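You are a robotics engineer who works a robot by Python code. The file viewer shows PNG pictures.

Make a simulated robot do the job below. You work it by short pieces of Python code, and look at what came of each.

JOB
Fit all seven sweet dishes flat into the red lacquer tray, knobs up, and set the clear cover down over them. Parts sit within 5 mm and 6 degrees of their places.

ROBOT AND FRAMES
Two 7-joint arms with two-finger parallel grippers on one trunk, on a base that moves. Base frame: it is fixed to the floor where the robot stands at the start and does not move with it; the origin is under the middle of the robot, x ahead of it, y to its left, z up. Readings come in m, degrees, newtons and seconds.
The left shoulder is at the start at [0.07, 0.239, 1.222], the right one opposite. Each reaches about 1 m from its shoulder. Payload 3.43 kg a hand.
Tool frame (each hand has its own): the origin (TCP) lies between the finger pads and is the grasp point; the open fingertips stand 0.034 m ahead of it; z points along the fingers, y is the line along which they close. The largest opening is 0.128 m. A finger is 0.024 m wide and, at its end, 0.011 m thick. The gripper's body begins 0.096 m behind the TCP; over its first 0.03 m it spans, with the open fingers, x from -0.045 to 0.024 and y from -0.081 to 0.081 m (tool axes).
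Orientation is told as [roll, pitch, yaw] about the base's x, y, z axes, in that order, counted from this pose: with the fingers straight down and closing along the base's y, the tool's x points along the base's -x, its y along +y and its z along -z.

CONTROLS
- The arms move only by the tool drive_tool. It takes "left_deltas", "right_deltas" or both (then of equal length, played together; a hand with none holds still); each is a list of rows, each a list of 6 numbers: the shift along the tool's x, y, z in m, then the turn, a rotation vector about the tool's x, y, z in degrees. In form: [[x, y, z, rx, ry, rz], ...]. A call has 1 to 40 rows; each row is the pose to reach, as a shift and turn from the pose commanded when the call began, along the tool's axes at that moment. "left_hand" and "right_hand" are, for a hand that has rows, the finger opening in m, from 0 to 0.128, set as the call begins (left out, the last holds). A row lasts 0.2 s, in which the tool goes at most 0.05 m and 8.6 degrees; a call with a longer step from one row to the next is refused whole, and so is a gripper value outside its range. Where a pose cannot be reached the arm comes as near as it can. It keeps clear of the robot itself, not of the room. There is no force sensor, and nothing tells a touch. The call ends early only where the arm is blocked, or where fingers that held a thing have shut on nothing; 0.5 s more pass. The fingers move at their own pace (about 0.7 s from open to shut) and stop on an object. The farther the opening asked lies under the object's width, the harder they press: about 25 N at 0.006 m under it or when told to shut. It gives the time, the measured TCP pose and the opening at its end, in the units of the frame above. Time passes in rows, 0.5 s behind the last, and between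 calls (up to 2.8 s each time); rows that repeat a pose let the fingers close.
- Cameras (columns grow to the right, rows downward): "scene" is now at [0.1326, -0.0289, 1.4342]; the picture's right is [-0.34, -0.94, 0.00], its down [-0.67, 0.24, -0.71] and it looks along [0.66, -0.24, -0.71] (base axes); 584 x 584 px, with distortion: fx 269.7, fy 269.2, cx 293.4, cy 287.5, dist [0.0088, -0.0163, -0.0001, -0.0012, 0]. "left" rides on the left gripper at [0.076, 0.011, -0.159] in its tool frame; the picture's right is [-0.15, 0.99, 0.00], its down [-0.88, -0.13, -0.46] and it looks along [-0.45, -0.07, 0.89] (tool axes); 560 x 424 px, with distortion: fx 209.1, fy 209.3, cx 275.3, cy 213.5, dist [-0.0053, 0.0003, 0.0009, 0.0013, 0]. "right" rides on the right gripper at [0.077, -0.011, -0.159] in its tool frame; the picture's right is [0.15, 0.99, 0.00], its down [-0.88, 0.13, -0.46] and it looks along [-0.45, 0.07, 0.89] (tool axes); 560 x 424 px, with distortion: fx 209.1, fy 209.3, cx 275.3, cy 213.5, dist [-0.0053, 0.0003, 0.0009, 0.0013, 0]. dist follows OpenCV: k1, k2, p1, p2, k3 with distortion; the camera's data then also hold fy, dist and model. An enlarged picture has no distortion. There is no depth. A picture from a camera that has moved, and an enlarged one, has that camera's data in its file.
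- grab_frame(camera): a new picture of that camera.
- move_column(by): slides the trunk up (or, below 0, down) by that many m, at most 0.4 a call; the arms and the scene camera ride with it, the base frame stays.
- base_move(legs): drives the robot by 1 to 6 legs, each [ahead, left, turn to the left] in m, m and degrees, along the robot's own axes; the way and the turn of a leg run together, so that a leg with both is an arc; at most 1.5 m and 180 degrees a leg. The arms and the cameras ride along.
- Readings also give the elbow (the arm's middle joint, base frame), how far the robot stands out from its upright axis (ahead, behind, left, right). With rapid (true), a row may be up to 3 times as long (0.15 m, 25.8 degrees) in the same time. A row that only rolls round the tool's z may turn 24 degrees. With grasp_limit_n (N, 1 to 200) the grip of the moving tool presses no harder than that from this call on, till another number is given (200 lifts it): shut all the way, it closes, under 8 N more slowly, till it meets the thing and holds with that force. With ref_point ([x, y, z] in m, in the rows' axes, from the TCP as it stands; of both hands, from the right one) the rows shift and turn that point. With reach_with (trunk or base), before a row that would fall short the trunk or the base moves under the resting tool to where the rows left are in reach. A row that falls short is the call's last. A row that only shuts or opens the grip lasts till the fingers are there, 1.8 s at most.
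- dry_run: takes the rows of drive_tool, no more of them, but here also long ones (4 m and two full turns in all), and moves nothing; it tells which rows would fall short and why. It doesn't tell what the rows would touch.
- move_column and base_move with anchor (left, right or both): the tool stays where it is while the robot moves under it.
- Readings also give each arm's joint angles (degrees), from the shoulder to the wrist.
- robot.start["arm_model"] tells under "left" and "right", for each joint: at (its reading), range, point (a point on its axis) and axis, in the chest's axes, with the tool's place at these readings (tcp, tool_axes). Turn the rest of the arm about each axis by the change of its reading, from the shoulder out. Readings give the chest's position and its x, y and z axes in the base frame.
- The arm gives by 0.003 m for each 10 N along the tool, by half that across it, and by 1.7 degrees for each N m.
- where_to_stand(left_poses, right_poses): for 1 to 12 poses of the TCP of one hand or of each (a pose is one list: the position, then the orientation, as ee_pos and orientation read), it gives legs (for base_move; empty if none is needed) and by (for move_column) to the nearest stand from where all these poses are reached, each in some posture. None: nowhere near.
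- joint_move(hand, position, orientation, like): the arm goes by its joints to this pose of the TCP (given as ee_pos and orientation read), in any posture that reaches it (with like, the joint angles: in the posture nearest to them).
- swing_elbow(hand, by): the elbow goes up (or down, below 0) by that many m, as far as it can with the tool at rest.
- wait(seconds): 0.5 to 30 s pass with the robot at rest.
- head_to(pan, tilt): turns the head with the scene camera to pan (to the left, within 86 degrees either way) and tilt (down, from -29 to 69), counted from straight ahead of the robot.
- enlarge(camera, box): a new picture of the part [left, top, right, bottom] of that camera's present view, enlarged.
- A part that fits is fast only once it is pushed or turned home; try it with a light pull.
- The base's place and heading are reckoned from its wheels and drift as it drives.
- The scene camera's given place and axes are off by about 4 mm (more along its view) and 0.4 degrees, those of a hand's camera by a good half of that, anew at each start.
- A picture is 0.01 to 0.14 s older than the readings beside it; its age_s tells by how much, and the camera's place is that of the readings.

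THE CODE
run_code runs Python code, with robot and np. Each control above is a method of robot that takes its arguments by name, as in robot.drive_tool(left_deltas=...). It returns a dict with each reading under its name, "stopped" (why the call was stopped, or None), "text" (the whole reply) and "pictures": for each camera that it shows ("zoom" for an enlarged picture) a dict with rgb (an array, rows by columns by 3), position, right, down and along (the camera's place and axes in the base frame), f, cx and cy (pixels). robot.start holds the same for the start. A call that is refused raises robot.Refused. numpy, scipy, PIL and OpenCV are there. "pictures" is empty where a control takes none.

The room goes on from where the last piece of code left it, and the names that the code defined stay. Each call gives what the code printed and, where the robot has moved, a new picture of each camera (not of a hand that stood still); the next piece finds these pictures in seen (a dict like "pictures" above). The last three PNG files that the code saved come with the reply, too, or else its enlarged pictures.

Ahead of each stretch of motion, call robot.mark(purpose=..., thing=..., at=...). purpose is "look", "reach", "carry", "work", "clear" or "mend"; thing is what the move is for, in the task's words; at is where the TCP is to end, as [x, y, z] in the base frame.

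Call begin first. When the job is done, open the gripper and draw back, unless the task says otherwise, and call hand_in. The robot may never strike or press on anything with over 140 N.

Request:
begin()

```text
The code runs in /workdir/runs/start0.
clock: 0.0
left_ee_pos: [0.5817, 0.1104, 1.082]
left_orientation: [0.1, 0.1, -0.1]
left_finger_gap: 0.1279
left_joint angles: [91.7, 28.9, -76.9, 103.0, -85.5, 103.1, -105.2]
left_elbow: [0.4633, 0.415, 1.2415]
right_ee_pos: [0.423, -0.3054, 1.1428]
right_orientation: [0.0, 0.1, 0.0]
right_finger_gap: 0.128
right_joint angles: [-18.0, 137.0, 24.5, 130.5, 125.9, -62.4, 49.4]
right_elbow: [0.1981, -0.5212, 1.5209]
trunk travel left (down, up): [-0.703, 0.237]
robot x, y, heading: [0.0019, 0.001, 0.1]
stands out: [0.629, 0.299, 0.491, 0.607]
chest position: [0.0041, -0.0009, 1.2223]
chest axes: [[1.0, 0.0, -0.0036], [0.0, 1.0, 0.0006], [0.0036, -0.0006, 1.0]]
head pan, tilt: [-19.9, 44.9]
at 0 s; pictures: scene, right, left
```

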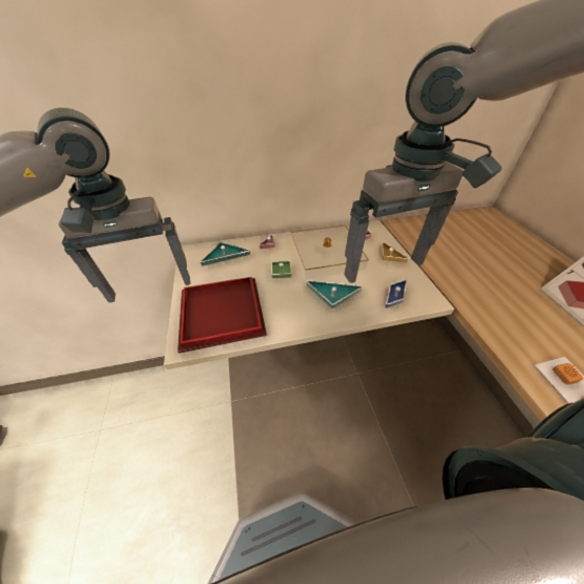

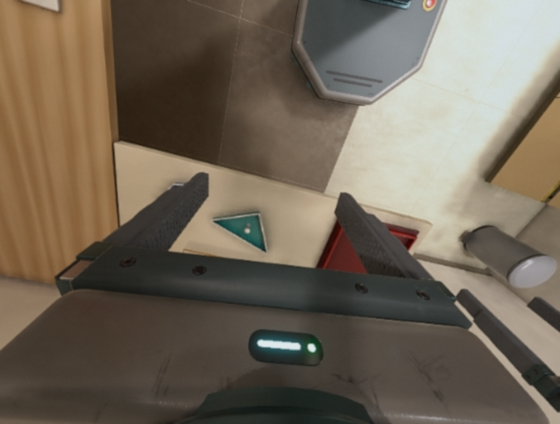

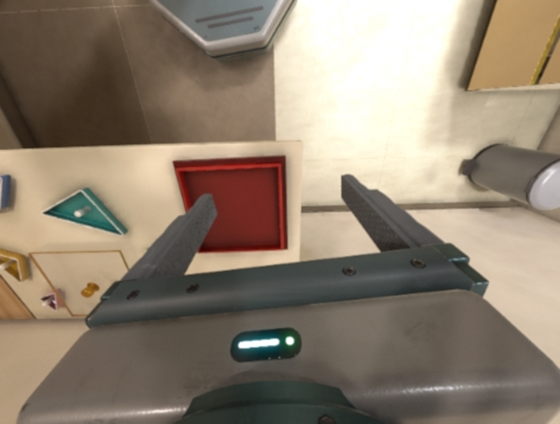

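```python
import json, pickle
from PIL import Image
print({k:v for k,v in robot.start.items() if k not in('pictures','text')})
S={}
def zoom(cam,box,name):
    r=robot.enlarge(camera=cam,box=box)
    p=r['pictures']['zoom']; S[name]=p
    Image.fromarray(p['rgb']).save(name+'.png')
    print(name,p['rgb'].shape,{k:v for k,v in p.items() if k!='rgb'})
    return p
zoom('scene',[150,180,470,400],'all')
zoom('scene',[170,220,310,360],'z1')
zoom('scene',[285,200,425,340],'z2')
print({k:v for k,v in robot.start['pictures']['scene'].items() if k!='rgb'})
```

```text
{'stopped': None, 'clock': 0.0, 'left_ee_pos': [0.5817, 0.1104, 1.082], 'left_orientation': [0.1, 0.1, -0.1], 'left_finger_gap': 0.1279, 'left_joint angles': [91.7, 28.9, -76.9, 103.0, -85.5, 103.1, -105.2], 'left_elbow': [0.4633, 0.415, 1.2415], 'right_ee_pos': [0.423, -0.3054, 1.1428], 'right_orientation': [0.0, 0.1, 0.0], 'right_finger_gap': 0.128, 'right_joint angles': [-18.0, 137.0, 24.5, 130.5, 125.9, -62.4, 49.4], 'right_elbow': [0.1981, -0.5212, 1.5209], 'trunk travel left (down, up)': [-0.703, 0.237], 'robot x, y, heading': [0.0019, 0.001, 0.1], 'stands out': [0.629, 0.299, 0.491, 0.607], 'chest position': [0.0041, -0.0009, 1.2223], 'chest axes': [[1.0, 0.0, -0.0036], [0.0, 1.0, 0.0006], [0.0036, -0.0006, 1.0]], 'head pan, tilt': [-19.9, 44.9], 'arm_model': {'left': {'at': [91.69, 28.9, -76.94, 103.04, -85.5, 103.12, -105.17], 'range': [[-66.0, 170.0], [-23.0, 147.0], [-147.0, 147.0], [2.0, 144.0], [-164.0, 164.0], [-115.0, 115.0], [-172.0, 172.0]], 'point': [[0.0655, 0.1641, 0.0005], [0.0655, 0.2402, 0.0004], [0.178, 0.3024, 0.0041], [0.4555, 0.4195, 0.0206], [0.5141, 0.3273, 0.048], [0.5721, 0.1123, 0.1005], [0.5725, 0.1122, 0.0455]], 'axis': [[0.0, -1.0, 0.0006], [-0.0331, 0.0006, 0.9995], [-0.875, -0.4834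, -0.0286], [0.1414, -0.1984, -0.9699], [-0.2538, 0.9397, -0.2292], [0.965, 0.2621, 0.0062], [-0.0066, 0.0006, 1.0]], 'slides': [False, False, False, False, False, False, False], 'tcp': [0.5737, 0.1121, -0.1355], 'tool_axes': [[-1.0, -0.0003, -0.0066], [-0.0003, 1.0, -0.0006], [0.0066, -0.0006, -1.0]]}, 'right': {'at': [-18.03, 137.01, 24.51, 130.5, 125.86, -62.4, 49.4], 'range': [[-66.0, 170.0], [-23.0, 147.0], [-147.0, 147.0], [2.0, 144.0], [-164.0, 164.0], [-115.0, 115.0], [-172.0, 172.0]], 'point': [[0.0655, -0.1625, 0.0007], [0.0655, -0.2387, 0.0008], [0.0943, -0.3262, 0.0903], [0.1926, -0.5207, 0.299], [0.2807, -0.4586, 0.2666], [0.4132, -0.3045, 0.1614], [0.4136, -0.3045, 0.1064]], 'axis': [[0.0, -1.0, 0.0006], [-0.952, 0.0002, 0.3061], [0.2239, -0.6814, 0.6968], [-0.2051, 0.666, 0.7172], [0.5791, 0.6733, -0.4596], [0.7596, -0.6504, 0.0044], [0.006, 0.0003, -1.0]], 'slides': [False, False, False, False, False, False, False], 'tcp': [0.4147, -0.3044, -0.0746], 'tool_axes': [[-1.0, -0.0005, -0.006], [-0.0005, 1.0, 0.0003], [0.006, 0.0003, -1.0]]}}}
all (584, 584, 3) {'position': array([ 0.1326, -0.0289,  1.4342]), 'right': array([-3.408e-01, -9.401e-01,  6.000e-04]), 'down': array([-0.6666,  0.2412, -0.7053]), 'along': array([ 0.6629, -0.2408, -0.7089]), 'f': 491.9, 'cx': 260.6, 'cy': 287.3, 'age_s': 0.037}
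z1 (584, 584, 3) {'position': array([ 0.1326, -0.0289,  1.4342]), 'right': array([-3.408e-01, -9.401e-01,  6.000e-04]), 'down': array([-0.6666,  0.2412, -0.7053]), 'along': array([ 0.6629, -0.2408, -0.7089]), 'f': 1123.2, 'cx': 513.6, 'cy': 281.4, 'age_s': 0.037}
z2 (584, 584, 3) {'position': array([ 0.1326, -0.0289,  1.4342]), 'right': array([-3.408e-01, -9.401e-01,  6.000e-04]), 'down': array([-0.6666,  0.2412, -0.7053]), 'along': array([ 0.6629, -0.2408, -0.7089]), 'f': 1122.4, 'cx': 35.4, 'cy': 364.7, 'age_s': 0.037}
{'position': array([ 0.1326, -0.0289,  1.4342]), 'right': array([-3.408e-01, -9.401e-01,  6.000e-04]), 'down': array([-0.6666,  0.2412, -0.7053]), 'along': array([ 0.6629, -0.2408, -0.7089]), 'f': 269.7, 'cx': 293.4, 'cy': 287.5, 'fy': 269.2, 'dist': array([ 0.0088, -0.0163, -0.0001, -0.0012,  0.    ]), 'model': 'radial', 'age_s': 0.037}
at 0 s; pictures: all.png, z1.png, z2.png
```

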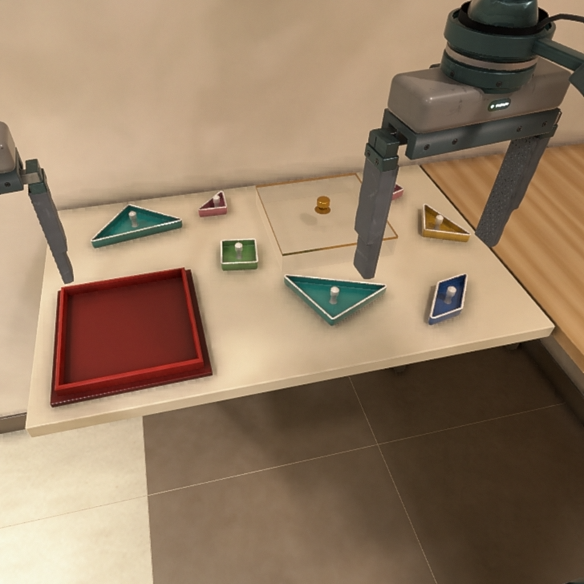

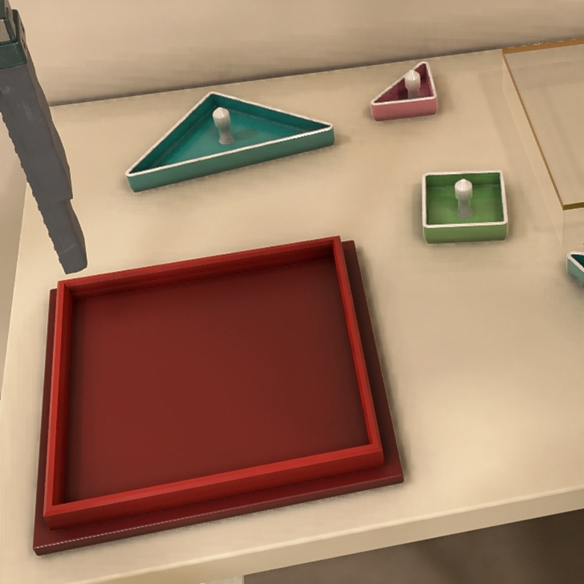

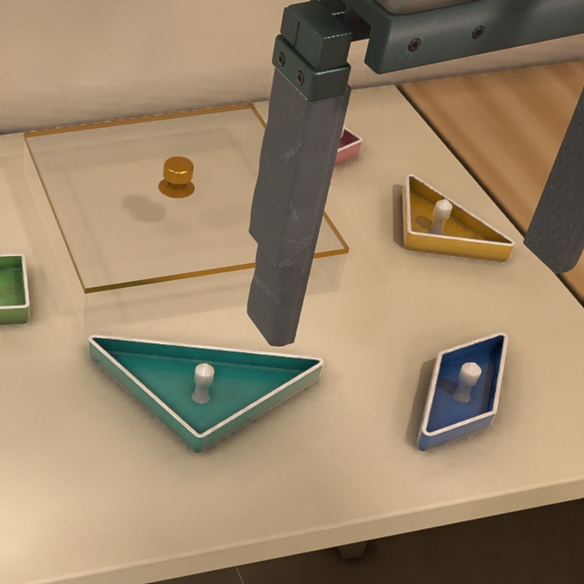

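```python
zoom('scene',[484,230,584,330],'card')
zoom('left',[165,135,315,285],'l_tray')
zoom('left',[0,165,150,315],'l_2')
```

```text
card (584, 584, 3) {'position': array([ 0.1326, -0.0289,  1.4342]), 'right': array([-3.408e-01, -9.401e-01,  6.000e-04]), 'down': array([-0.6666,  0.2412, -0.7053]), 'along': array([ 0.6629, -0.2408, -0.7089]), 'f': 1498.3, 'cx': -1061.2, 'cy': 334.3, 'age_s': 0.037}
l_tray (420, 560, 3) {'position': array([0.5048, 0.1213, 1.2409]), 'right': array([1.464e-01, 9.893e-01, 8.000e-04]), 'down': array([ 0.8802, -0.1306,  0.4563]), 'along': array([ 0.4515, -0.0661, -0.8899]), 'f': 584.0, 'cx': 379.2, 'cy': 220.1, 'age_s': 0.016}
l_2 (420, 560, 3) {'position': array([0.5048, 0.1213, 1.2409]), 'right': array([1.464e-01, 9.893e-01, 8.000e-04]), 'down': array([ 0.8802, -0.1306,  0.4563]), 'along': array([ 0.4515, -0.0661, -0.8899]), 'f': 579.2, 'cx': 808.2, 'cy': 136.8, 'age_s': 0.016}
at 0 s; pictures: card.png, l_tray.png, l_2.png
```

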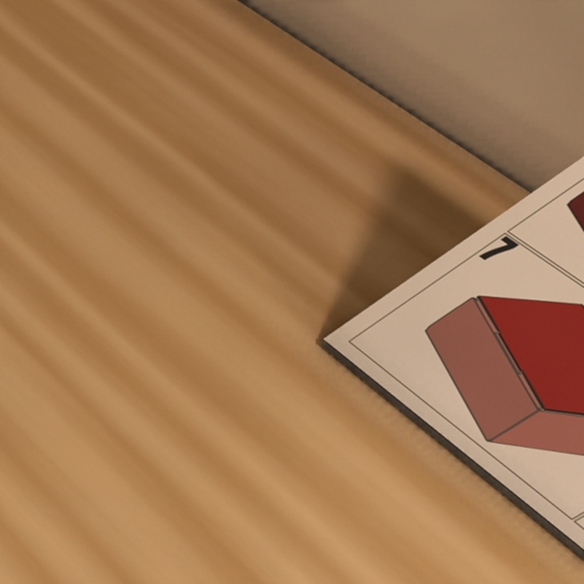

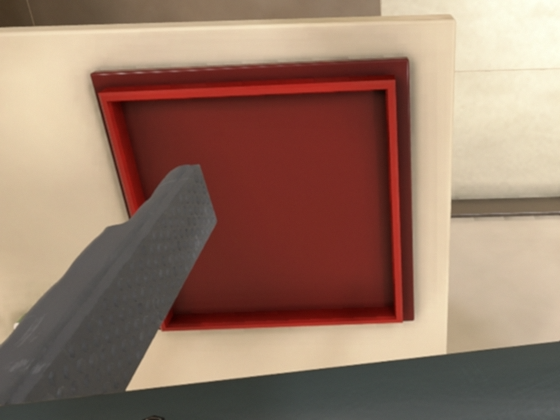

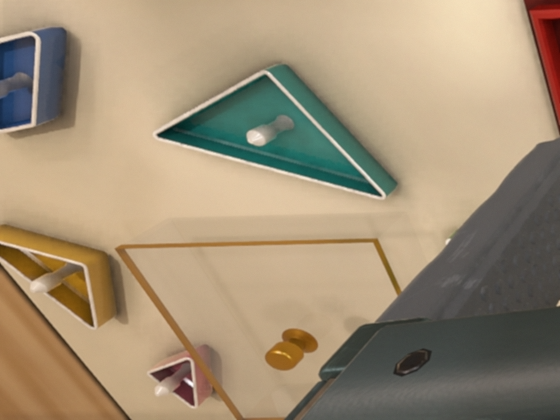

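```python
zoom('right',[170,170,290,290],'r_1')
S['scene0']=robot.start['pictures']['scene'];S['left0']=robot.start['pictures']['left'];S['right0']=robot.start['pictures']['right']
# closer views first (free)
for n,b in dict(s_tray=[172,265,272,365],s_A=[190,215,290,315],s_cov=[280,205,380,305],s_B=[320,220,420,320],s_C=[270,240,370,340]).items():
    S[n]=robot.enlarge(camera='scene',box=b)['pictures']['zoom']
robot.mark(purpose='look',thing='instruction sheet',at=[0.423,-0.3054,1.1428])
r=robot.head_to(pan=-62,tilt=35)
print(r['text'])
```

```text
r_1 (420, 560, 3) {'position': array([ 0.3467, -0.3192,  1.3023]), 'right': array([-1.471e-01,  9.891e-01,  8.000e-04]), 'down': array([0.8805, 0.1306, 0.4556]), 'along': array([ 0.4505,  0.0678, -0.8902]), 'f': 730.6, 'cx': 438.9, 'cy': 152.5, 'age_s': 0.029}
clock: 1.5
left_ee_pos: [0.582, 0.11, 1.0822]
left_orientation: [0.2, 0.2, -0.1]
left_finger_gap: 0.1279
left_joint angles: [91.7, 28.8, -77.0, 102.9, -85.5, 103.2, -105.2]
left_elbow: [0.4596, 0.4177, 1.2404]
right_ee_pos: [0.4229, -0.3054, 1.1428]
right_orientation: [0.0, 0.1, 0.0]
right_finger_gap: 0.128
right_joint angles: [-18.0, 137.0, 24.5, 130.5, 125.9, -62.4, 49.3]
right_elbow: [0.1981, -0.5212, 1.5209]
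trunk travel left (down, up): [-0.703, 0.237]
robot x, y, heading: [0.0019, 0.001, 0.1]
stands out: [0.63, 0.299, 0.491, 0.607]
chest position: [0.0041, -0.0009, 1.2223]
chest axes: [[1.0, 0.0, -0.0036], [0.0, 1.0, 0.0007], [0.0036, -0.0007, 1.0]]
head pan, tilt: [-62.1, 35.0]
at 1 s; pictures: scene, r_1.png
```

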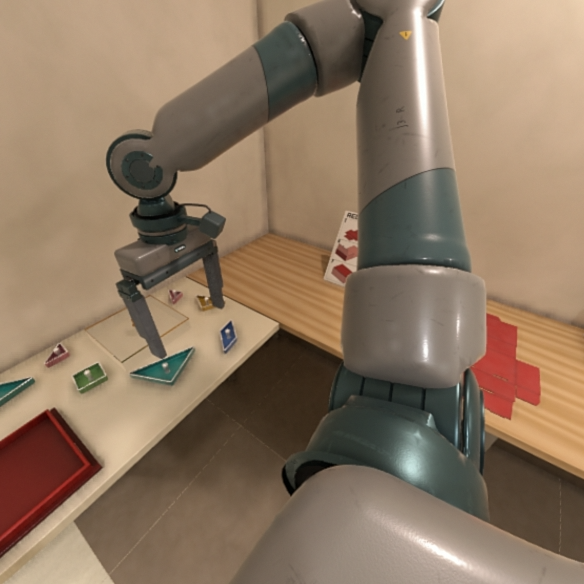

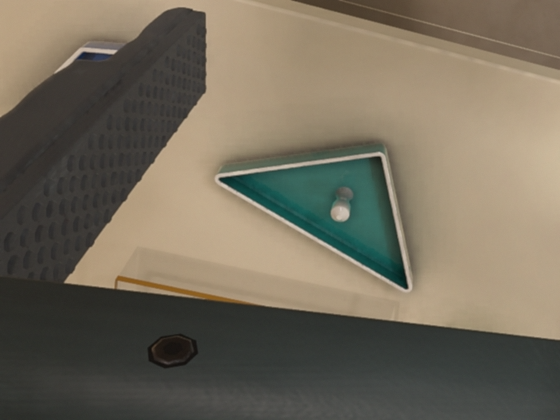

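```python
S['scene1']=seen['scene']
zoom('scene',[300,195,400,295],'card')
zoom('scene',[150,265,250,365],'s1_a')
zoom('scene',[20,300,160,440],'s1_b')
```

```text
card (584, 584, 3) {'position': array([ 0.097 , -0.0797,  1.4492]), 'right': array([-0.8836, -0.4682,  0.0029]), 'down': array([-0.2715,  0.5074, -0.8178]), 'along': array([ 0.3814, -0.7234, -0.5755]), 'f': 1572.2, 'cx': -38.4, 'cy': 539.8, 'age_s': 0.022}
s1_a (584, 584, 3) {'position': array([ 0.097 , -0.0797,  1.4492]), 'right': array([-0.8836, -0.4682,  0.0029]), 'down': array([-0.2715,  0.5074, -0.8178]), 'along': array([ 0.3814, -0.7234, -0.5755]), 'f': 1573.8, 'cx': 835.4, 'cy': 131.1, 'age_s': 0.022}
s1_b (584, 584, 3) {'position': array([ 0.097 , -0.0797,  1.4492]), 'right': array([-0.8836, -0.4682,  0.0029]), 'down': array([-0.2715,  0.5074, -0.8178]), 'along': array([ 0.3814, -0.7234, -0.5755]), 'f': 1088.1, 'cx': 1120.4, 'cy': -46.9, 'age_s': 0.022}
at 1 s; pictures: card.png, s1_a.png, s1_b.png
```

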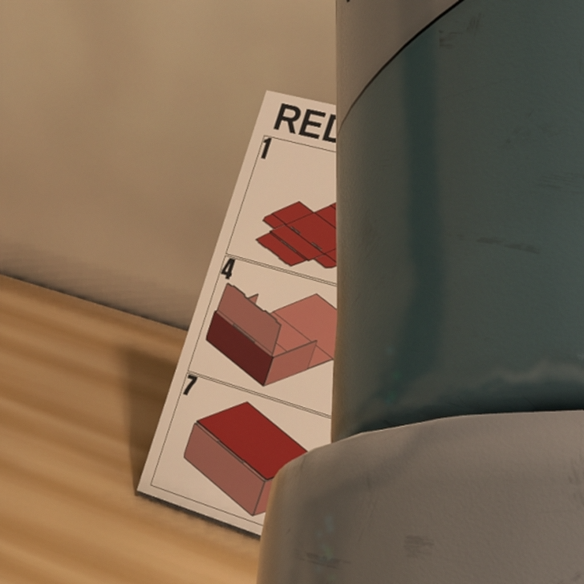

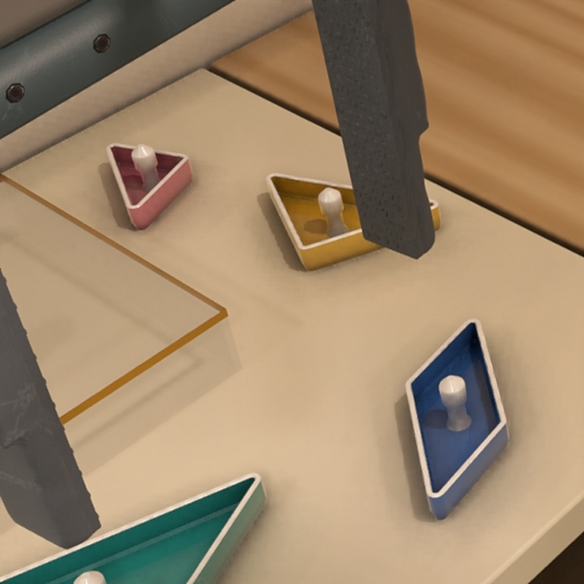

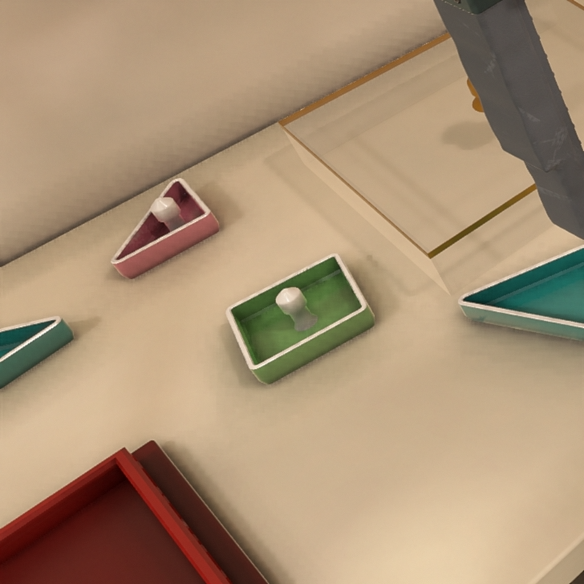

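```python
import cv2
from scipy.optimize import least_squares
from scipy.spatial.transform import Rotation as Rot
def camR(p):
    R=np.array([p['right'],p['down'],p['along']],float).T
    u,_,vt=np.linalg.svd(R); return u@vt
def ray(p,uv):
    uv=np.array(uv,float)
    if 'dist' in p:
        K=np.array([[p['f'],0,p['cx']],[0,p.get('fy',p['f']),p['cy']],[0,0,1]])
        xy=cv2.undistortPoints(uv.reshape(1,1,2),K,np.array(p['dist'],float)).ravel()
    else: xy=np.array([(uv[0]-p['cx'])/p['f'],(uv[1]-p['cy'])/p.get('fy',p['f'])])
    d=camR(p)@np.array([xy[0],xy[1],1]); return np.array(p['position'],float),d/np.linalg.norm(d)
def proj(p,X):
    X=np.atleast_2d(np.array(X,float)); c=(X-np.array(p['position']))@camR(p)
    if 'dist' in p:
        K=np.array([[p['f'],0,p['cx']],[0,p.get('fy',p['f']),p['cy']],[0,0,1]])
        return cv2.projectPoints(c.reshape(-1,1,3),np.zeros(3),np.zeros(3),K,np.array(p['dist'],float))[0].reshape(-1,2)
    return np.c_[p['f']*c[:,0]/c[:,2]+p['cx'],p.get('fy',p['f'])*c[:,1]/c[:,2]+p['cy']]
def onz(p,uv,z):
    o,d=ray(p,uv); return o+d*(z-o[2])/d[2]
def tri(obs):
    A=np.zeros((3,3));b=np.zeros(3);rs=[]
    for n,uv in obs:
        o,d=ray(S[n] if isinstance(n,str) else n,uv);M=np.eye(3)-np.outer(d,d);A+=M;b+=M@o;rs.append((o,M))
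    X=np.linalg.solve(A,b); return X,[round(float(np.linalg.norm(M@(X-o)))*1000,1) for o,M in rs]
np.set_printoptions(precision=4,suppress=True)
print(tri([('z2',(90,338)),('l_2',(385,197)),('r_1',(411,291))]))
print(tri([('z2',(323,361)),('l_2',(154,134)),('r_1',(216,179))]))
print(tri([('z2',(199,436)),('l_2',(268,71)),('r_1',(385,152))]))
print('knob',tri([('z2',(204,369)),('l_2',(255,136)),('r_1',(340,214))]))
print('bottom',tri([('z2',(199,451)),('l_2',(283,64)),('r_1',(385,144))]))
print('tray',tri([('z1',(383,450)),('l_tray',(99,92))]),tri([('z1',(45,514)),('l_tray',(396,80))]),tri([('z1',(57.5,281)),('l_tray',(403,322))]))
print('traybase',tri([('z1',(403,475)),('l_tray',(91,74))]),tri([('z1',(34,547)),('l_tray',(409,59))]),tri([('z1',(50,289)),('l_tray',(413,320))]))
print('cover',tri([('z2',(85,290)),('l_2',(378,240))]),tri([('z2',(349,250)),('l_2',(117,247))]),tri([('z2',(178,164)),('l_2',(282,357))]))
print('table',tri([('all',(27,429)),('l_tray',(454,19))]),tri([('all',(554,326)),('right0',(114,142))]))
for n in ['s_tray','s_A','s_B']:
    Image.fromarray(S[n]['rgb']).resize((1168,1168),Image.BICUBIC).save(n+'.png')
```

```text
(array([ 0.7258, -0.2876,  0.8135]), [3.1, 1.6, 1.7])
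(array([ 0.641 , -0.4496,  0.8124]), [3.5, 2.0, 2.3])
(array([ 0.6019, -0.324 ,  0.8124]), [3.7, 1.9, 2.4])
knob (array([ 0.6501, -0.3508,  0.8274]), [2.8, 2.2, 0.9])
bottom (array([ 0.6019, -0.3252,  0.7963]), [3.7, 1.9, 2.2])
tray (array([ 0.5864, -0.0994,  0.818 ]), [2.1, 2.1]) (array([0.6078, 0.1167, 0.8236]), [2.1, 2.1]) (array([0.823 , 0.0944, 0.8216]), [2.3, 2.3])
traybase (array([ 0.5755, -0.1092,  0.7999]), [1.5, 1.5]) (array([0.5978, 0.1285, 0.807 ]), [1.7, 1.7]) (array([0.8326, 0.1032, 0.8071]), [1.9, 1.9])
cover (array([ 0.7603, -0.2991,  0.8309]), [2.4, 2.4]) (array([ 0.7318, -0.5268,  0.8324]), [1.3, 1.3]) (array([ 0.8576, -0.4248,  0.8583]), [3.4, 3.4])
table (array([0.5766, 0.1654, 0.7934]), [1.1, 1.1]) (array([ 0.4716, -0.6783,  0.7992]), [1.1, 1.1])
at 1 s; pictures: s_tray.png, s_A.png, s_B.png
```

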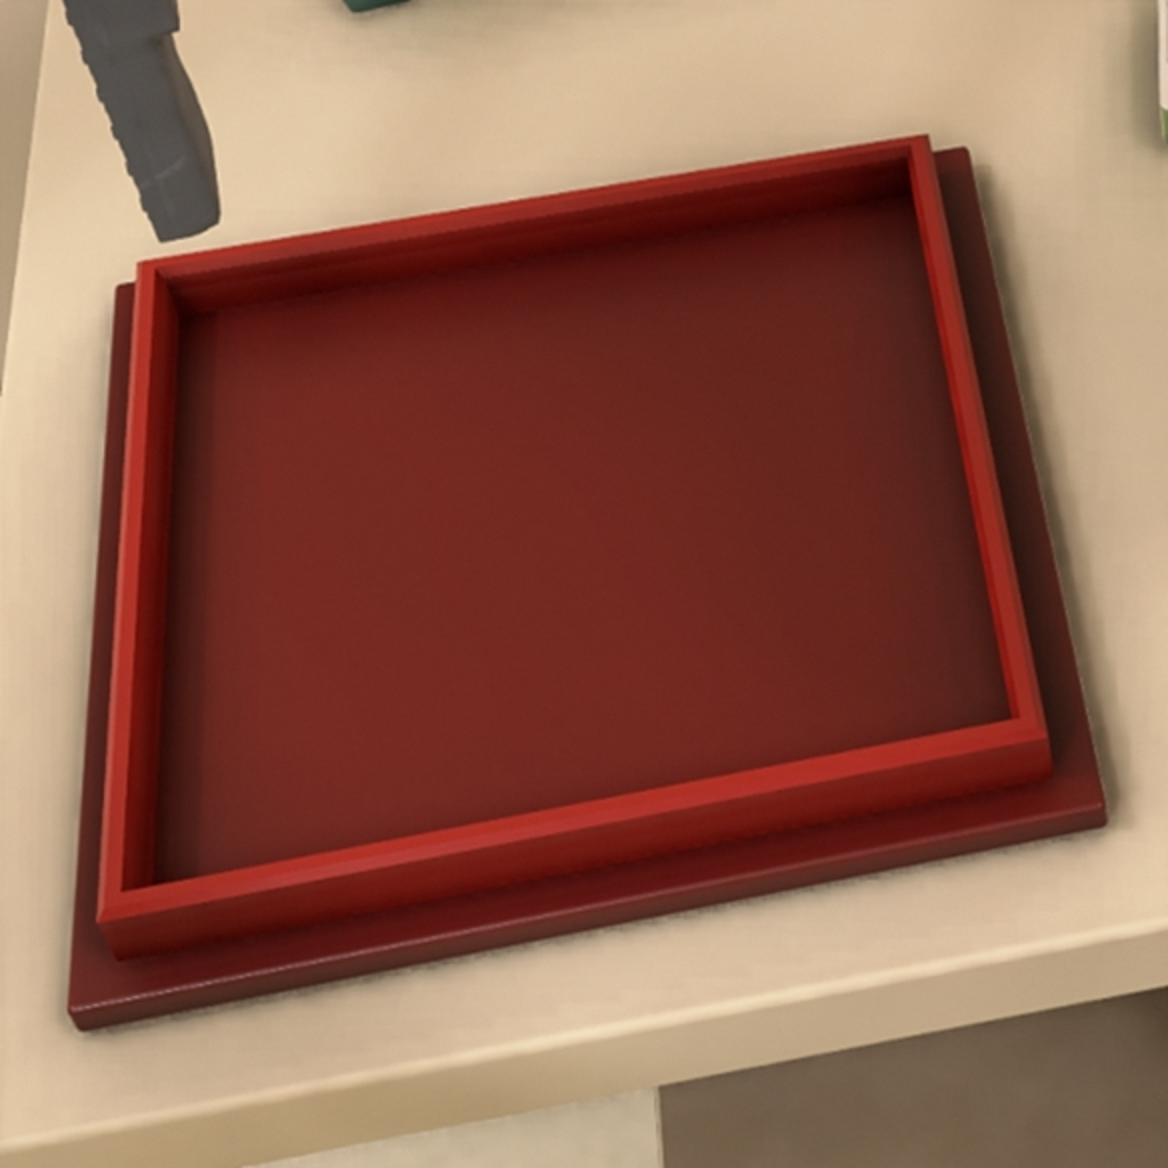

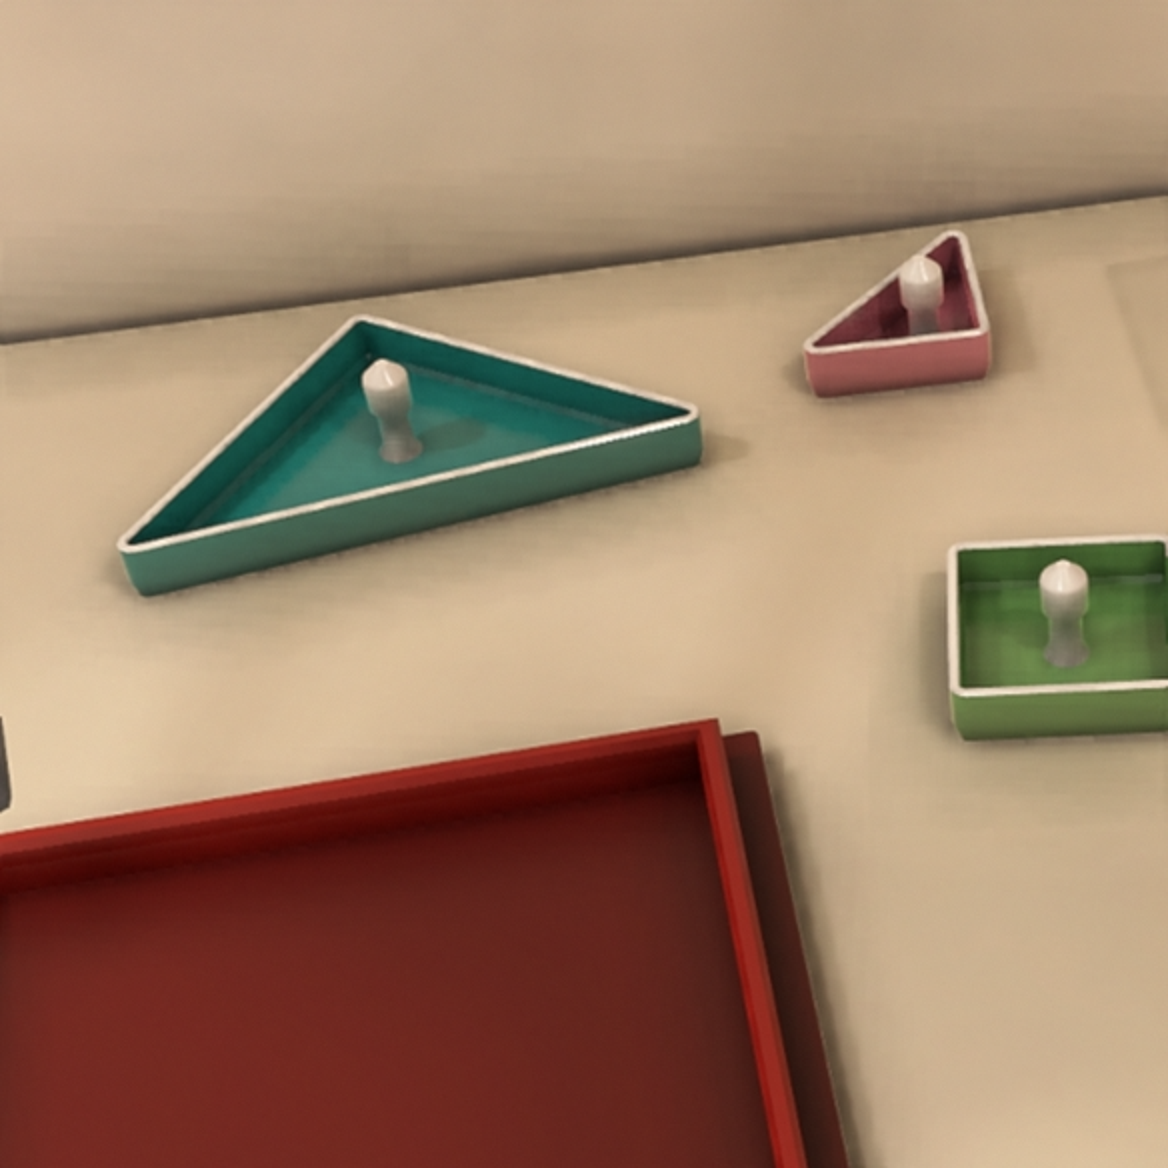

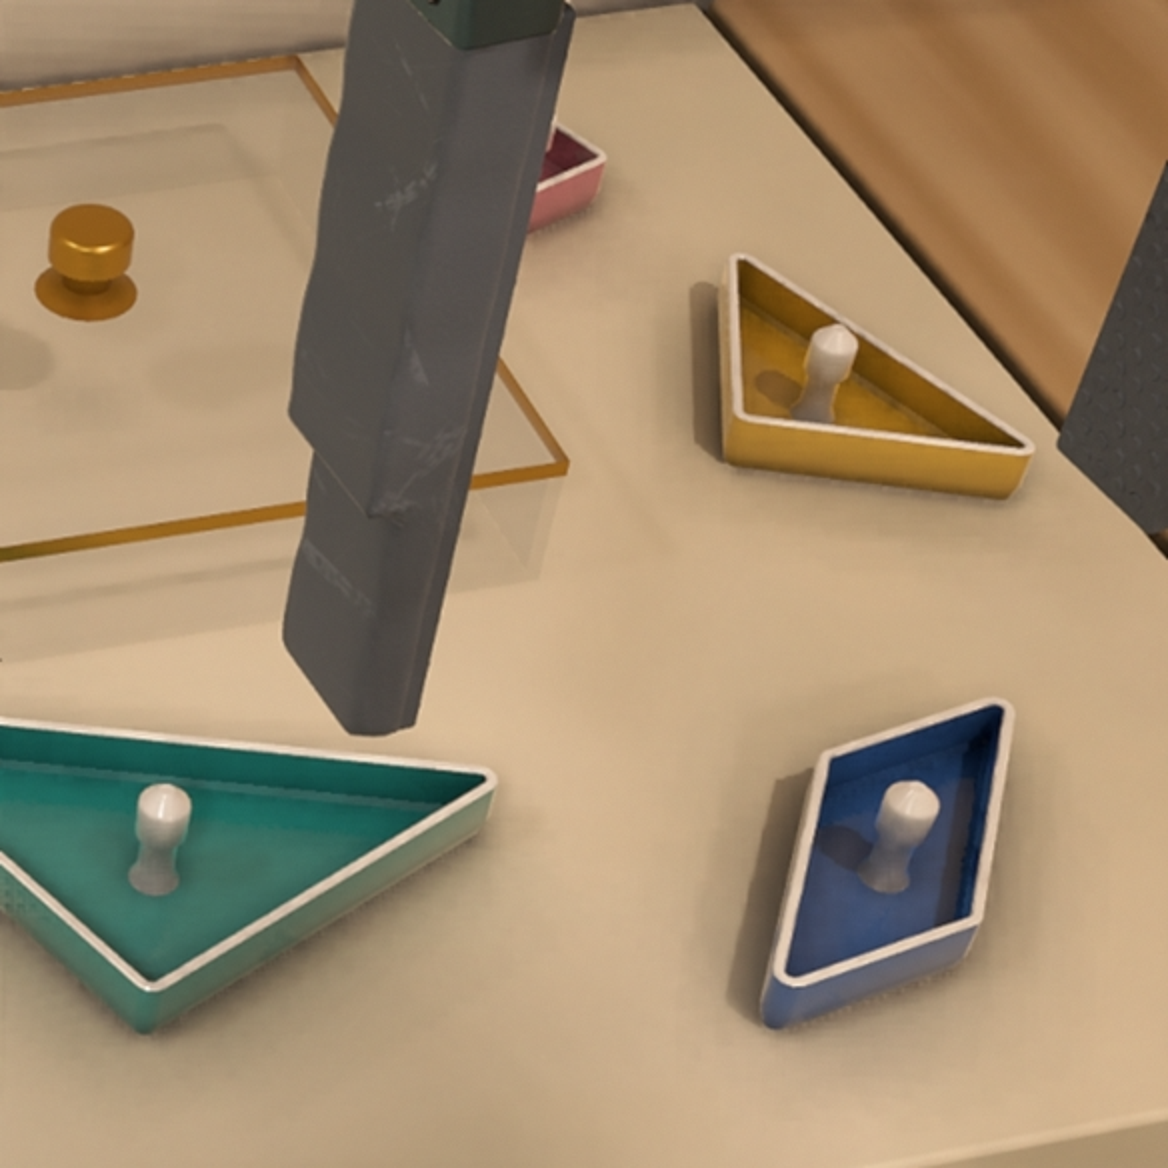

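```python
ZR=0.813
def P2(n,uv,z,s=2): return onz(S[n],(np.array(uv)+.5)/s-.5,z)
raw={
'T1':[onz(S['z2'],u,ZR) for u in [(199,436),(323,361),(90,338)]],
'T2':[P2('s_A',u,ZR) for u in [(360,316),(118,547),(699,411)]],
'P1':[P2('s_A',u,ZR) for u in [(988,333),(959,230),(803,350)]],
'P2':[onz(S['s1_a'],u,ZR) for u in [(190,157),(107,146),(131,209)]],
'M':[P2('s_B',u,ZR) for u in [(735,419),(1033,450),(734,254)]],
'Q':[onz(S['z1'],u,ZR) for u in [(423,226),(509,223),(505,171),(422,173)]],
'L':[P2('s_B',u,ZR) for u in [(775,983),(980,922),(1011,700),(821,753)]],
'tray_in':[P2('s_tray',u,0.820) for u in [(122,890),(1020,716),(913,148),(158,270)]],
'tray_out':[P2('s_tray',u,0.820) for u in [(98,917),(1047,737),(930,135),(138,262)]],
'base':[P2('s_tray',u,0.803) for u in [(68,1008),(1105,803),(968,147),(116,285)]],
'cover':[onz(S['z2'],u,0.833) for u in [(85,290),(349,250),(252,103),(24,133)]],
}
for k,v in raw.items():
    v=np.array(v);e=np.roll(v,-1,0)-v
    print(k,v.mean(0),np.linalg.norm(e,axis=1),np.degrees(np.arctan2(e[:,1],e[:,0])).round(1))
def topview(p,z,x0,x1,y0,y1,res=0.001):
    xs=np.arange(x1,x0,-res);ys=np.arange(y1,y0,-res)
    X,Y=np.meshgrid(xs,ys,indexing='ij')
    uv=proj(p,np.c_[X.ravel(),Y.ravel(),np.full(X.size,z)]).astype(np.float32)
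    return cv2.remap(p['rgb'],uv[:,0].reshape(X.shape),uv[:,1].reshape(X.shape),cv2.INTER_CUBIC)
Image.fromarray(topview(S['all'],ZR,0.4,1.15,-0.8,0.25)).save('top.png')
print([onz(S['all'],u,0.795) for u in [(27,429),(554,326),(420,165),(52,211)]])
```

```text
T1 [ 0.6569 -0.3574  0.813 ] [0.131  0.1835 0.129 ] [ -73.4   62.  -163.6]
T2 [ 0.984  -0.0609  0.813 ] [0.1312 0.1843 0.1302] [136.9 -88.1  46.6]
P1 [ 0.9893 -0.2369  0.813 ] [0.0615 0.0844 0.0615] [  -7.7  125.6 -101. ]
P2 [ 0.9108 -0.6177  0.813 ] [0.0629 0.0823 0.061 ] [ 16.3 148.9 -80.4]
M [ 0.7664 -0.6486  0.813 ] [0.0908 0.1247 0.0908] [-119.7   13.7  147.1]
Q [ 0.8212 -0.2352  0.813 ] [0.0706 0.067  0.0717 0.068 ] [-106.9  -16.8   72.3  164.1]
L [ 0.5835 -0.5456  0.813 ] [0.0639 0.0926 0.0638 0.0926] [-90.1 -41.4  90.  138.6]
tray_in [ 0.7082 -0.0037  0.82  ] [0.2078 0.2059 0.2076 0.2061] [-96.2  -6.4  83.8 173.6]
tray_out [ 0.7069 -0.0036  0.82  ] [0.2181 0.2178 0.2185 0.2168] [-96.6  -6.4  83.7 173.7]
base [ 0.707  -0.0036  0.803 ] [0.2402 0.2388 0.2404 0.2385] [-96.3  -6.3  83.8 173.8]
cover [ 0.8622 -0.4284  0.833 ] [0.2294 0.2327 0.2301 0.2312] [-97.1  -7.3  83.3 172.8]
[array([0.5759, 0.1639, 0.795 ]), array([ 0.4733, -0.6836,  0.795 ]), array([ 0.9934, -0.7545,  0.795 ]), array([1.1033, 0.0995, 0.795 ])]
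at 1 s; pictures: top.png
```

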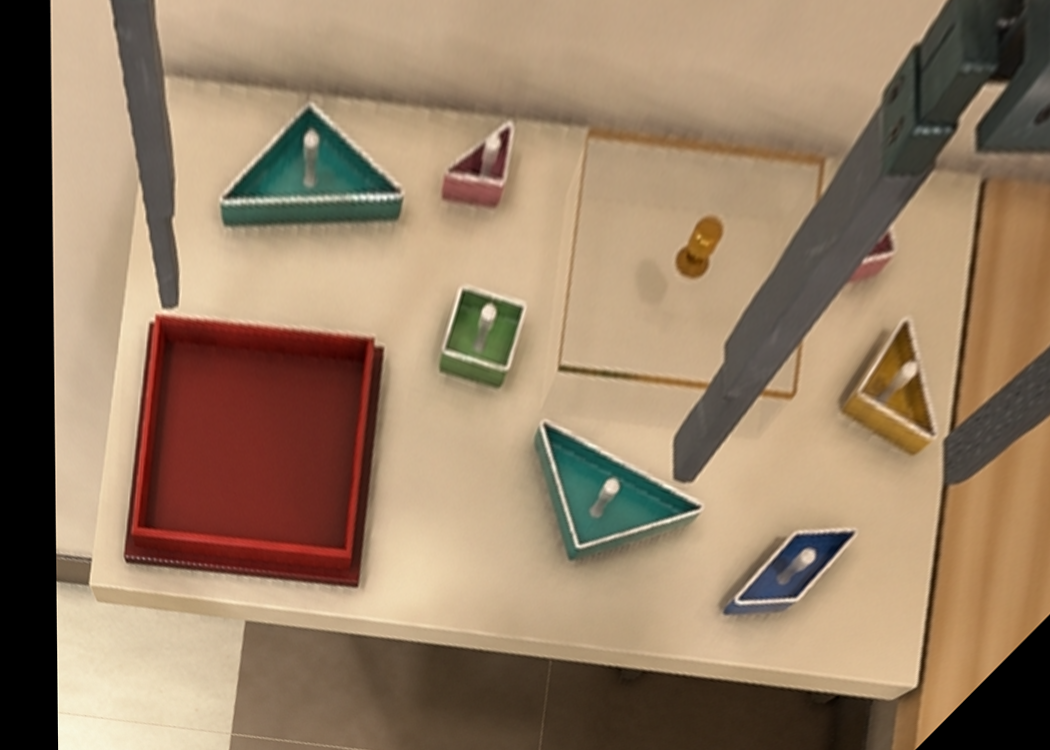

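```python
print('wall foot',onz(S['scene0'],(0,396),0),onz(S['scene0'],(163,365),0))
print('feet',onz(S['all'],(400,373),0),onz(S['all'],(510,350),0))
print('base front',onz(S['left0'],(210,55),0.2),onz(S['left0'],(265,50),0.2),tri([('left0',(210,50)),('right0',(320,95))]))
poses=[[0.984,-0.061,0.85,0,0,0],[0.989,-0.237,0.85,0,0,-7],[0.911,-0.618,0.85,0,0,-20],[0.766,-0.649,0.85,0,0,0],[0.5835,-0.546,0.85,0,0,0],[0.657,-0.357,0.85,0,0,0],[0.78,0.07,0.85,0,0,0],[0.63,0.07,0.85,0,0,0]]
r=robot.where_to_stand(right_poses=poses);print(r['text'])
```

```text
wall foot [1.2327 1.2585 0.    ] [1.1325 0.4141 0.    ]
feet [ 0.909  -0.8312 -0.    ] [ 0.8603 -1.2623  0.    ]
base front [ 0.2815 -0.1126  0.2   ] [0.2986 0.1102 0.2   ] (array([ 0.2631, -0.1157,  0.1714]), [4.2, 4.2])
legs: [[0.375, -0.075, 0.0]]
by: 0.1
at 1 s; pictures: scene
```

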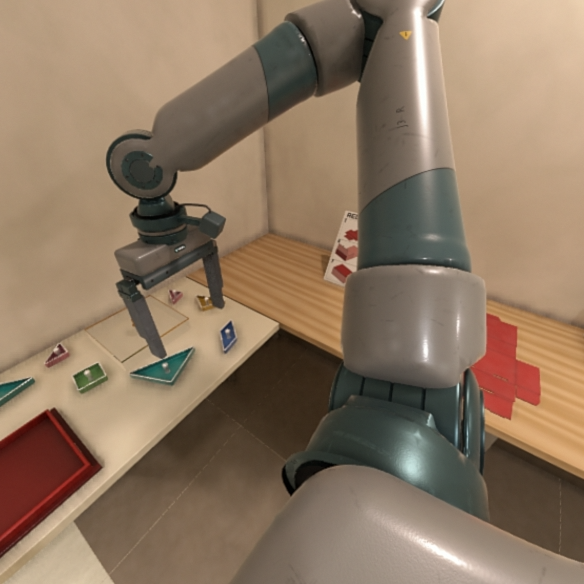

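```python
AM=robot.start['arm_model']
def fk(hand,q,full=False):
    m=AM[hand];R=np.eye(3);t=np.zeros(3);pts=[]
    for i in range(7):
        a=np.array(m['axis'][i]);a=a/np.linalg.norm(a);p=np.array(m['point'][i])
        pts.append(R@p+t)
        Ri=Rot.from_rotvec(a*np.radians(q[i]-m['at'][i])).as_matrix()
        t=t+R@(p-Ri@p);R=R@Ri
    tcp=R@np.array(m['tcp'])+t;Rt=R@np.array(m['tool_axes']).T
    return (tcp,Rt,np.array(pts)) if full else (tcp,Rt)
R0=np.diag([-1.,1,-1])
def oriR(o): return Rot.from_euler('xyz',o,degrees=True).as_matrix()@R0
def Rori(R): return Rot.from_matrix(R@R0).as_euler('xyz',degrees=True)
def ik(hand,pos,o,q0,chest,w=2e-4):
    rg=np.array(AM[hand]['range']);Rt=oriR(o);q0=np.clip(np.array(q0,float),rg[:,0]+3.1,rg[:,1]-3.1)
    def f(q):
        p,R=fk(hand,q)
        return np.r_[(p+chest-pos)*10,Rot.from_matrix(R@Rt.T).as_rotvec()*3,(q-q0)*w]
    s=least_squares(f,q0,bounds=(rg[:,0]+3,rg[:,1]-3))
    return s.x,np.linalg.norm(s.fun[:6])/10,fk(hand,s.x,True)[2][3]+chest
qR=robot.start['right_joint angles']
for ch in [(0.27,-0.03,1.2223),(0.31,-0.03,1.2223)]:
    print(ch)
    for p in poses:
        q,e,el=ik('right',np.array(p[:3]),p[3:],qR,np.array(ch));print(p,q.round(0),round(e,4),el.round(2))
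zoom('scene',[90,120,250,280],'wrist')
```

```text
(0.27, -0.03, 1.2223)
[0.984, -0.061, 0.85, 0, 0, 0] [-63. 144.  44. 110. 100. -37.  63.] 0.2352 [ 0.67 -0.5   1.37]
[0.989, -0.237, 0.85, 0, 0, -7] [-63. 144.  35. 100. 107. -38.  55.] 0.1424 [ 0.67 -0.51  1.36]
[0.911, -0.618, 0.85, 0, 0, -20] [-63. 142.   0.  75. 153. -37.   6.] 0.0362 [ 0.65 -0.53  1.35]
[0.766, -0.649, 0.85, 0, 0, 0] [-55. 116.  13.  90. 110. -47.   8.] 0.0 [ 0.51 -0.65  1.31]
[0.5835, -0.546, 0.85, 0, 0, 0] [-22. 113. -27. 129.  74. -39.  46.] 0.0 [ 0.42 -0.67  1.35]
[0.657, -0.357, 0.85, 0, 0, 0] [-63. 130.  23. 135.  67. -46.  84.] 0.0 [ 0.6  -0.59  1.33]
[0.78, 0.07, 0.85, 0, 0, 0] [-63. 144.  49. 130.  89. -37.  88.] 0.2656 [ 0.67 -0.5   1.37]
[0.63, 0.07, 0.85, 0, 0, 0] [-63. 144.  50. 141.  85. -37.  99.] 0.2581 [ 0.67 -0.5   1.37]
(0.31, -0.03, 1.2223)
[0.984, -0.061, 0.85, 0, 0, 0] [-63. 144.  44. 113.  98. -37.  67.] 0.2183 [ 0.71 -0.5   1.37]
[0.989, -0.237, 0.85, 0, 0, -7] [-63. 144.  34. 104. 105. -39.  59.] 0.1214 [ 0.71 -0.51  1.36]
[0.911, -0.618, 0.85, 0, 0, -20] [-63. 140.   0.  77. 151. -37.   7.] 0.0129 [ 0.68 -0.55  1.34]
[0.766, -0.649, 0.85, 0, 0, 0] [-47. 111.   6.  97. 104. -47.  11.] 0.0 [ 0.51 -0.67  1.31]
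[0.5835, -0.546, 0.85, 0, 0, 0] [-16. 114. -38. 133.  67. -35.  50.] 0.0 [ 0.44 -0.67  1.37]
[0.657, -0.357, 0.85, 0, 0, 0] [-63. 128.  20. 141.  61. -48.  90.] 0.0027 [ 0.63 -0.6   1.32]
[0.78, 0.07, 0.85, 0, 0, 0] [-63. 144.  49. 133.  87. -37.  92.] 0.2606 [ 0.71 -0.5   1.37]
[0.63, 0.07, 0.85, 0, 0, 0] [-63. 144.  50. 141.  89. -37.  96.] 0.2632 [ 0.71 -0.5   1.37]
wrist (584, 584, 3) {'position': array([ 0.097 , -0.0797,  1.4492]), 'right': array([-0.8836, -0.4682,  0.0029]), 'down': array([-0.2715,  0.5074, -0.8178]), 'along': array([ 0.3814, -0.7234, -0.5755]), 'f': 977.4, 'cx': 739.9, 'cy': 610.9, 'age_s': 0.022}
at 1 s; pictures: wrist.png
```

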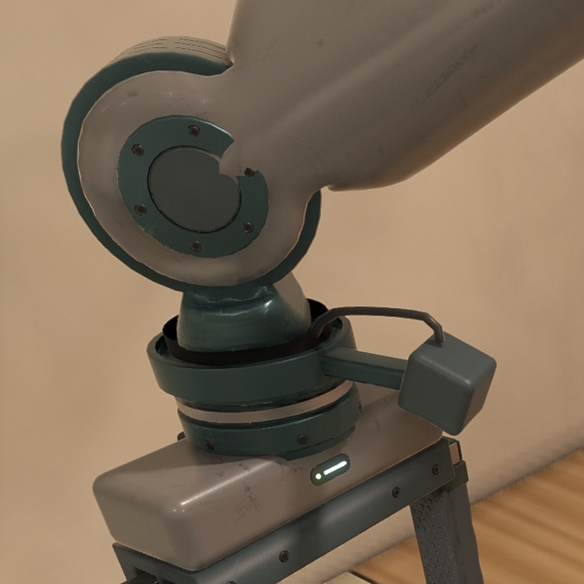

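```python
qN=[105,30,-90,103,90,-80,49]
for ch in [(0.27,-0.03,1.2223),(0.29,-0.03,1.2223),(0.29,-0.03,1.30)]:
    print(ch)
    for p in poses:
        q,e,el=ik('right',np.array(p[:3]),p[3:],qN,np.array(ch));print(p,q.round(0),round(e,4),el.round(2))
# canonical layout (unit = quarter side), vertex order as in raw
LAY={'Ta':[(2,2),(0,0),(4,0)],'Tb':[(2,2),(0,4),(0,0)],'M':[(4,4),(2,4),(4,2)],'Q':[(2,2),(3,1),(4,2),(3,3)],
'Pa':[(3,1),(4,0),(4,2)],'Pb':[(2,2),(3,3),(1,3)],'L':[(0,4),(1,3),(3,3),(2,4)]}
def wrap(a,m=360): return (a+m/2)%m-m/2
def ang(v): return np.degrees(np.arctan2(v[1],v[0]))
def rot2(a): a=np.radians(a);return np.array([[np.cos(a),-np.sin(a)],[np.sin(a),np.cos(a)]])
for k in range(4):
    print('k',k)
    for pc,sl in [('T1','Ta'),('T1','Tb'),('T2','Ta'),('T2','Tb'),('M','M'),('Q','Q'),('L','L'),('P1','Pa'),('P1','Pb'),('P2','Pa'),('P2','Pb')]:
        v=(np.array(LAY[sl])-2)*0.05@rot2(-6.3+90*k).T
        a=ang(v[1]-v[0])-ang(raw[pc][1]-raw[pc][0])
        print('  ',pc,sl,round(wrap(a,{'Q':90,'L':180}.get(pc,360))),v.mean(0).round(3),end=';')
    print()
```

```text
(0.27, -0.03, 1.2223)
[0.984, -0.061, 0.85, 0, 0, 0] [ 82.   9. -99.  61.  88. -77.  53.] 0.0 [ 0.76 -0.3   1.16]
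[0.989, -0.237, 0.85, 0, 0, -7] [  83.   27. -100.   69.   89.  -76.   50.] 0.0 [ 0.73 -0.44  1.17]
[0.911, -0.618, 0.85, 0, 0, -20] [ 81.  58. -99.  63.  93. -73.  25.] 0.0 [ 0.59 -0.61  1.18]
[0.766, -0.649, 0.85, 0, 0, 0] [  85.   78. -106.   90.   89.  -69.   12.] 0.0 [ 0.45 -0.68  1.21]
[0.5835, -0.546, 0.85, 0, 0, 0] [  84.   97. -111.  129.   73.  -69.   35.] 0.0 [ 0.31 -0.7   1.21]
[0.657, -0.357, 0.85, 0, 0, 0] [  82.   67. -108.  135.   69.  -75.   71.] 0.0 [ 0.53 -0.65  1.19]
[0.78, 0.07, 0.85, 0, 0, 0] [  82.    3. -102.   94.   81.  -78.   92.] 0.0 [ 0.76 -0.26  1.16]
[0.63, 0.07, 0.85, 0, 0, 0] [  78.    1. -102.  116.   74.  -85.  117.] 0.0 [ 0.75 -0.24  1.13]
(0.29, -0.03, 1.2223)
[0.984, -0.061, 0.85, 0, 0, 0] [  82.   11. -100.   67.   88.  -77.   57.] 0.0 [ 0.78 -0.32  1.16]
[0.989, -0.237, 0.85, 0, 0, -7] [  83.   29. -100.   75.   88.  -75.   53.] 0.0 [ 0.74 -0.45  1.17]
[0.911, -0.618, 0.85, 0, 0, -20] [  82.   61. -101.   69.   93.  -73.   28.] 0.0 [ 0.59 -0.63  1.19]
[0.766, -0.649, 0.85, 0, 0, 0] [  86.   81. -107.   93.   88.  -69.   13.] 0.0 [ 0.45 -0.69  1.21]
[0.5835, -0.546, 0.85, 0, 0, 0] [  83.  100. -111.  131.   72.  -69.   34.] 0.0 [ 0.31 -0.7   1.22]
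[0.657, -0.357, 0.85, 0, 0, 0] [  81.   69. -109.  139.   67.  -75.   73.] 0.0 [ 0.54 -0.66  1.18]
[0.78, 0.07, 0.85, 0, 0, 0] [  82.    3. -102.   97.   80.  -79.   96.] 0.0 [ 0.78 -0.26  1.16]
[0.63, 0.07, 0.85, 0, 0, 0] [  77.   -0. -102.  118.   73.  -86.  120.] 0.0 [ 0.77 -0.24  1.12]
(0.29, -0.03, 1.3)
[0.984, -0.061, 0.85, 0, 0, 0] [  76.    8. -101.   60.   84.  -72.   54.] 0.0 [ 0.77 -0.3   1.19]
[0.989, -0.237, 0.85, 0, 0, -7] [  77.   27. -101.   69.   85.  -70.   51.] 0.0 [ 0.74 -0.43  1.2 ]
[0.911, -0.618, 0.85, 0, 0, -20] [  74.   57. -100.   62.   93.  -65.   25.] 0.0 [ 0.6  -0.61  1.22]
[0.766, -0.649, 0.85, 0, 0, 0] [  78.   77. -110.   88.   88.  -58.   12.] 0.0 [ 0.48 -0.68  1.26]
[0.5835, -0.546, 0.85, 0, 0, 0] [  77.   93. -119.  125.   63.  -56.   40.] 0.0 [ 0.36 -0.7   1.28]
[0.657, -0.357, 0.85, 0, 0, 0] [  71.   65. -111.  132.   57.  -69.   74.] 0.0 [ 0.55 -0.65  1.22]
[0.78, 0.07, 0.85, 0, 0, 0] [  74.    3. -104.   92.   73.  -76.   93.] 0.0 [ 0.77 -0.26  1.17]
[0.63, 0.07, 0.85, 0, 0, 0] [  67.    1. -104.  112.   63.  -86.  115.] 0.0 [ 0.75 -0.25  1.12]
k 0
   T1 Ta -68 [-0.007 -0.066];   T1 Tb -158 [-0.066  0.007];   T2 Ta 82 [-0.007 -0.066];   T2 Tb -8 [-0.066  0.007];   M M -67 [0.074 0.059];   Q Q -34 [ 0.05  -0.005];   L L 39 [-0.017  0.077];   P1 Pa -44 [ 0.077 -0.059];   P1 Pb 46 [0.004 0.033];   P2 Pa -68 [ 0.077 -0.059];   P2 Pb 22 [0.004 0.033];
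k 1
   T1 Ta 22 [ 0.066 -0.007];   T1 Tb -68 [-0.007 -0.066];   T2 Ta 172 [ 0.066 -0.007];   T2 Tb 82 [-0.007 -0.066];   M M 23 [-0.059  0.074];   Q Q -34 [0.005 0.05 ];   L L -51 [-0.077 -0.017];   P1 Pa 46 [0.059 0.077];   P1 Pb 136 [-0.033  0.004];   P2 Pa 22 [0.059 0.077];   P2 Pb 112 [-0.033  0.004];
k 2
   T1 Ta 112 [0.007 0.066];   T1 Tb 22 [ 0.066 -0.007];   T2 Ta -98 [0.007 0.066];   T2 Tb 172 [ 0.066 -0.007];   M M 113 [-0.074 -0.059];   Q Q -34 [-0.05   0.005];   L L 39 [ 0.017 -0.077];   P1 Pa 136 [-0.077  0.059];   P1 Pb -134 [-0.004 -0.033];   P2 Pa 112 [-0.077  0.059];   P2 Pb -158 [-0.004 -0.033];
k 3
   T1 Ta -158 [-0.066  0.007];   T1 Tb 112 [0.007 0.066];   T2 Ta -8 [-0.066  0.007];   T2 Tb -98 [0.007 0.066];   M M -157 [ 0.059 -0.074];   Q Q -34 [-0.005 -0.05 ];   L L -51 [0.077 0.017];   P1 Pa -134 [-0.059 -0.077];   P1 Pb -44 [ 0.033 -0.004];   P2 Pa -158 [-0.059 -0.077];   P2 Pb -68 [ 0.033 -0.004];
at 1 s; pictures: none, as the robot has not moved
```

```python
robot.mark(purpose='look',thing='sweet dishes and red lacquer tray',at=[0.423,-0.3054,1.1428])
r=robot.head_to(pan=-20,tilt=56)
robot.mark(purpose='reach',thing='sweet dishes',at=[0.693,-0.325,1.143])
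r=robot.base_move(legs=[[0.27,-0.02,0]])
print(r['text']);last=r
```

```text
clock: 5.6
left_ee_pos: [0.8534, 0.0893, 1.082]
left_orientation: [0.1, 0.1, -0.1]
left_finger_gap: 0.1279
left_joint angles: [91.7, 28.8, -77.0, 102.8, -85.5, 103.2, -105.2]
left_elbow: [0.7317, 0.3959, 1.2393]
right_ee_pos: [0.6939, -0.3251, 1.1446]
right_orientation: [0.0, 0.2, -0.1]
right_finger_gap: 0.128
right_joint angles: [-18.1, 137.0, 24.5, 130.4, 125.9, -62.5, 49.3]
right_elbow: [0.4684, -0.5408, 1.5194]
trunk travel left (down, up): [-0.703, 0.237]
robot x, y, heading: [0.271, -0.0191, -0.2]
stands out: [0.631, 0.299, 0.49, 0.607]
chest position: [0.2763, -0.0188, 1.2219]
chest axes: [[1.0, -0.0029, -0.0043], [0.0029, 1.0, 0.0007], [0.0043, -0.0008, 1.0]]
head pan, tilt: [-20.0, 56.0]
at 6 s; pictures: scene, right, left
```

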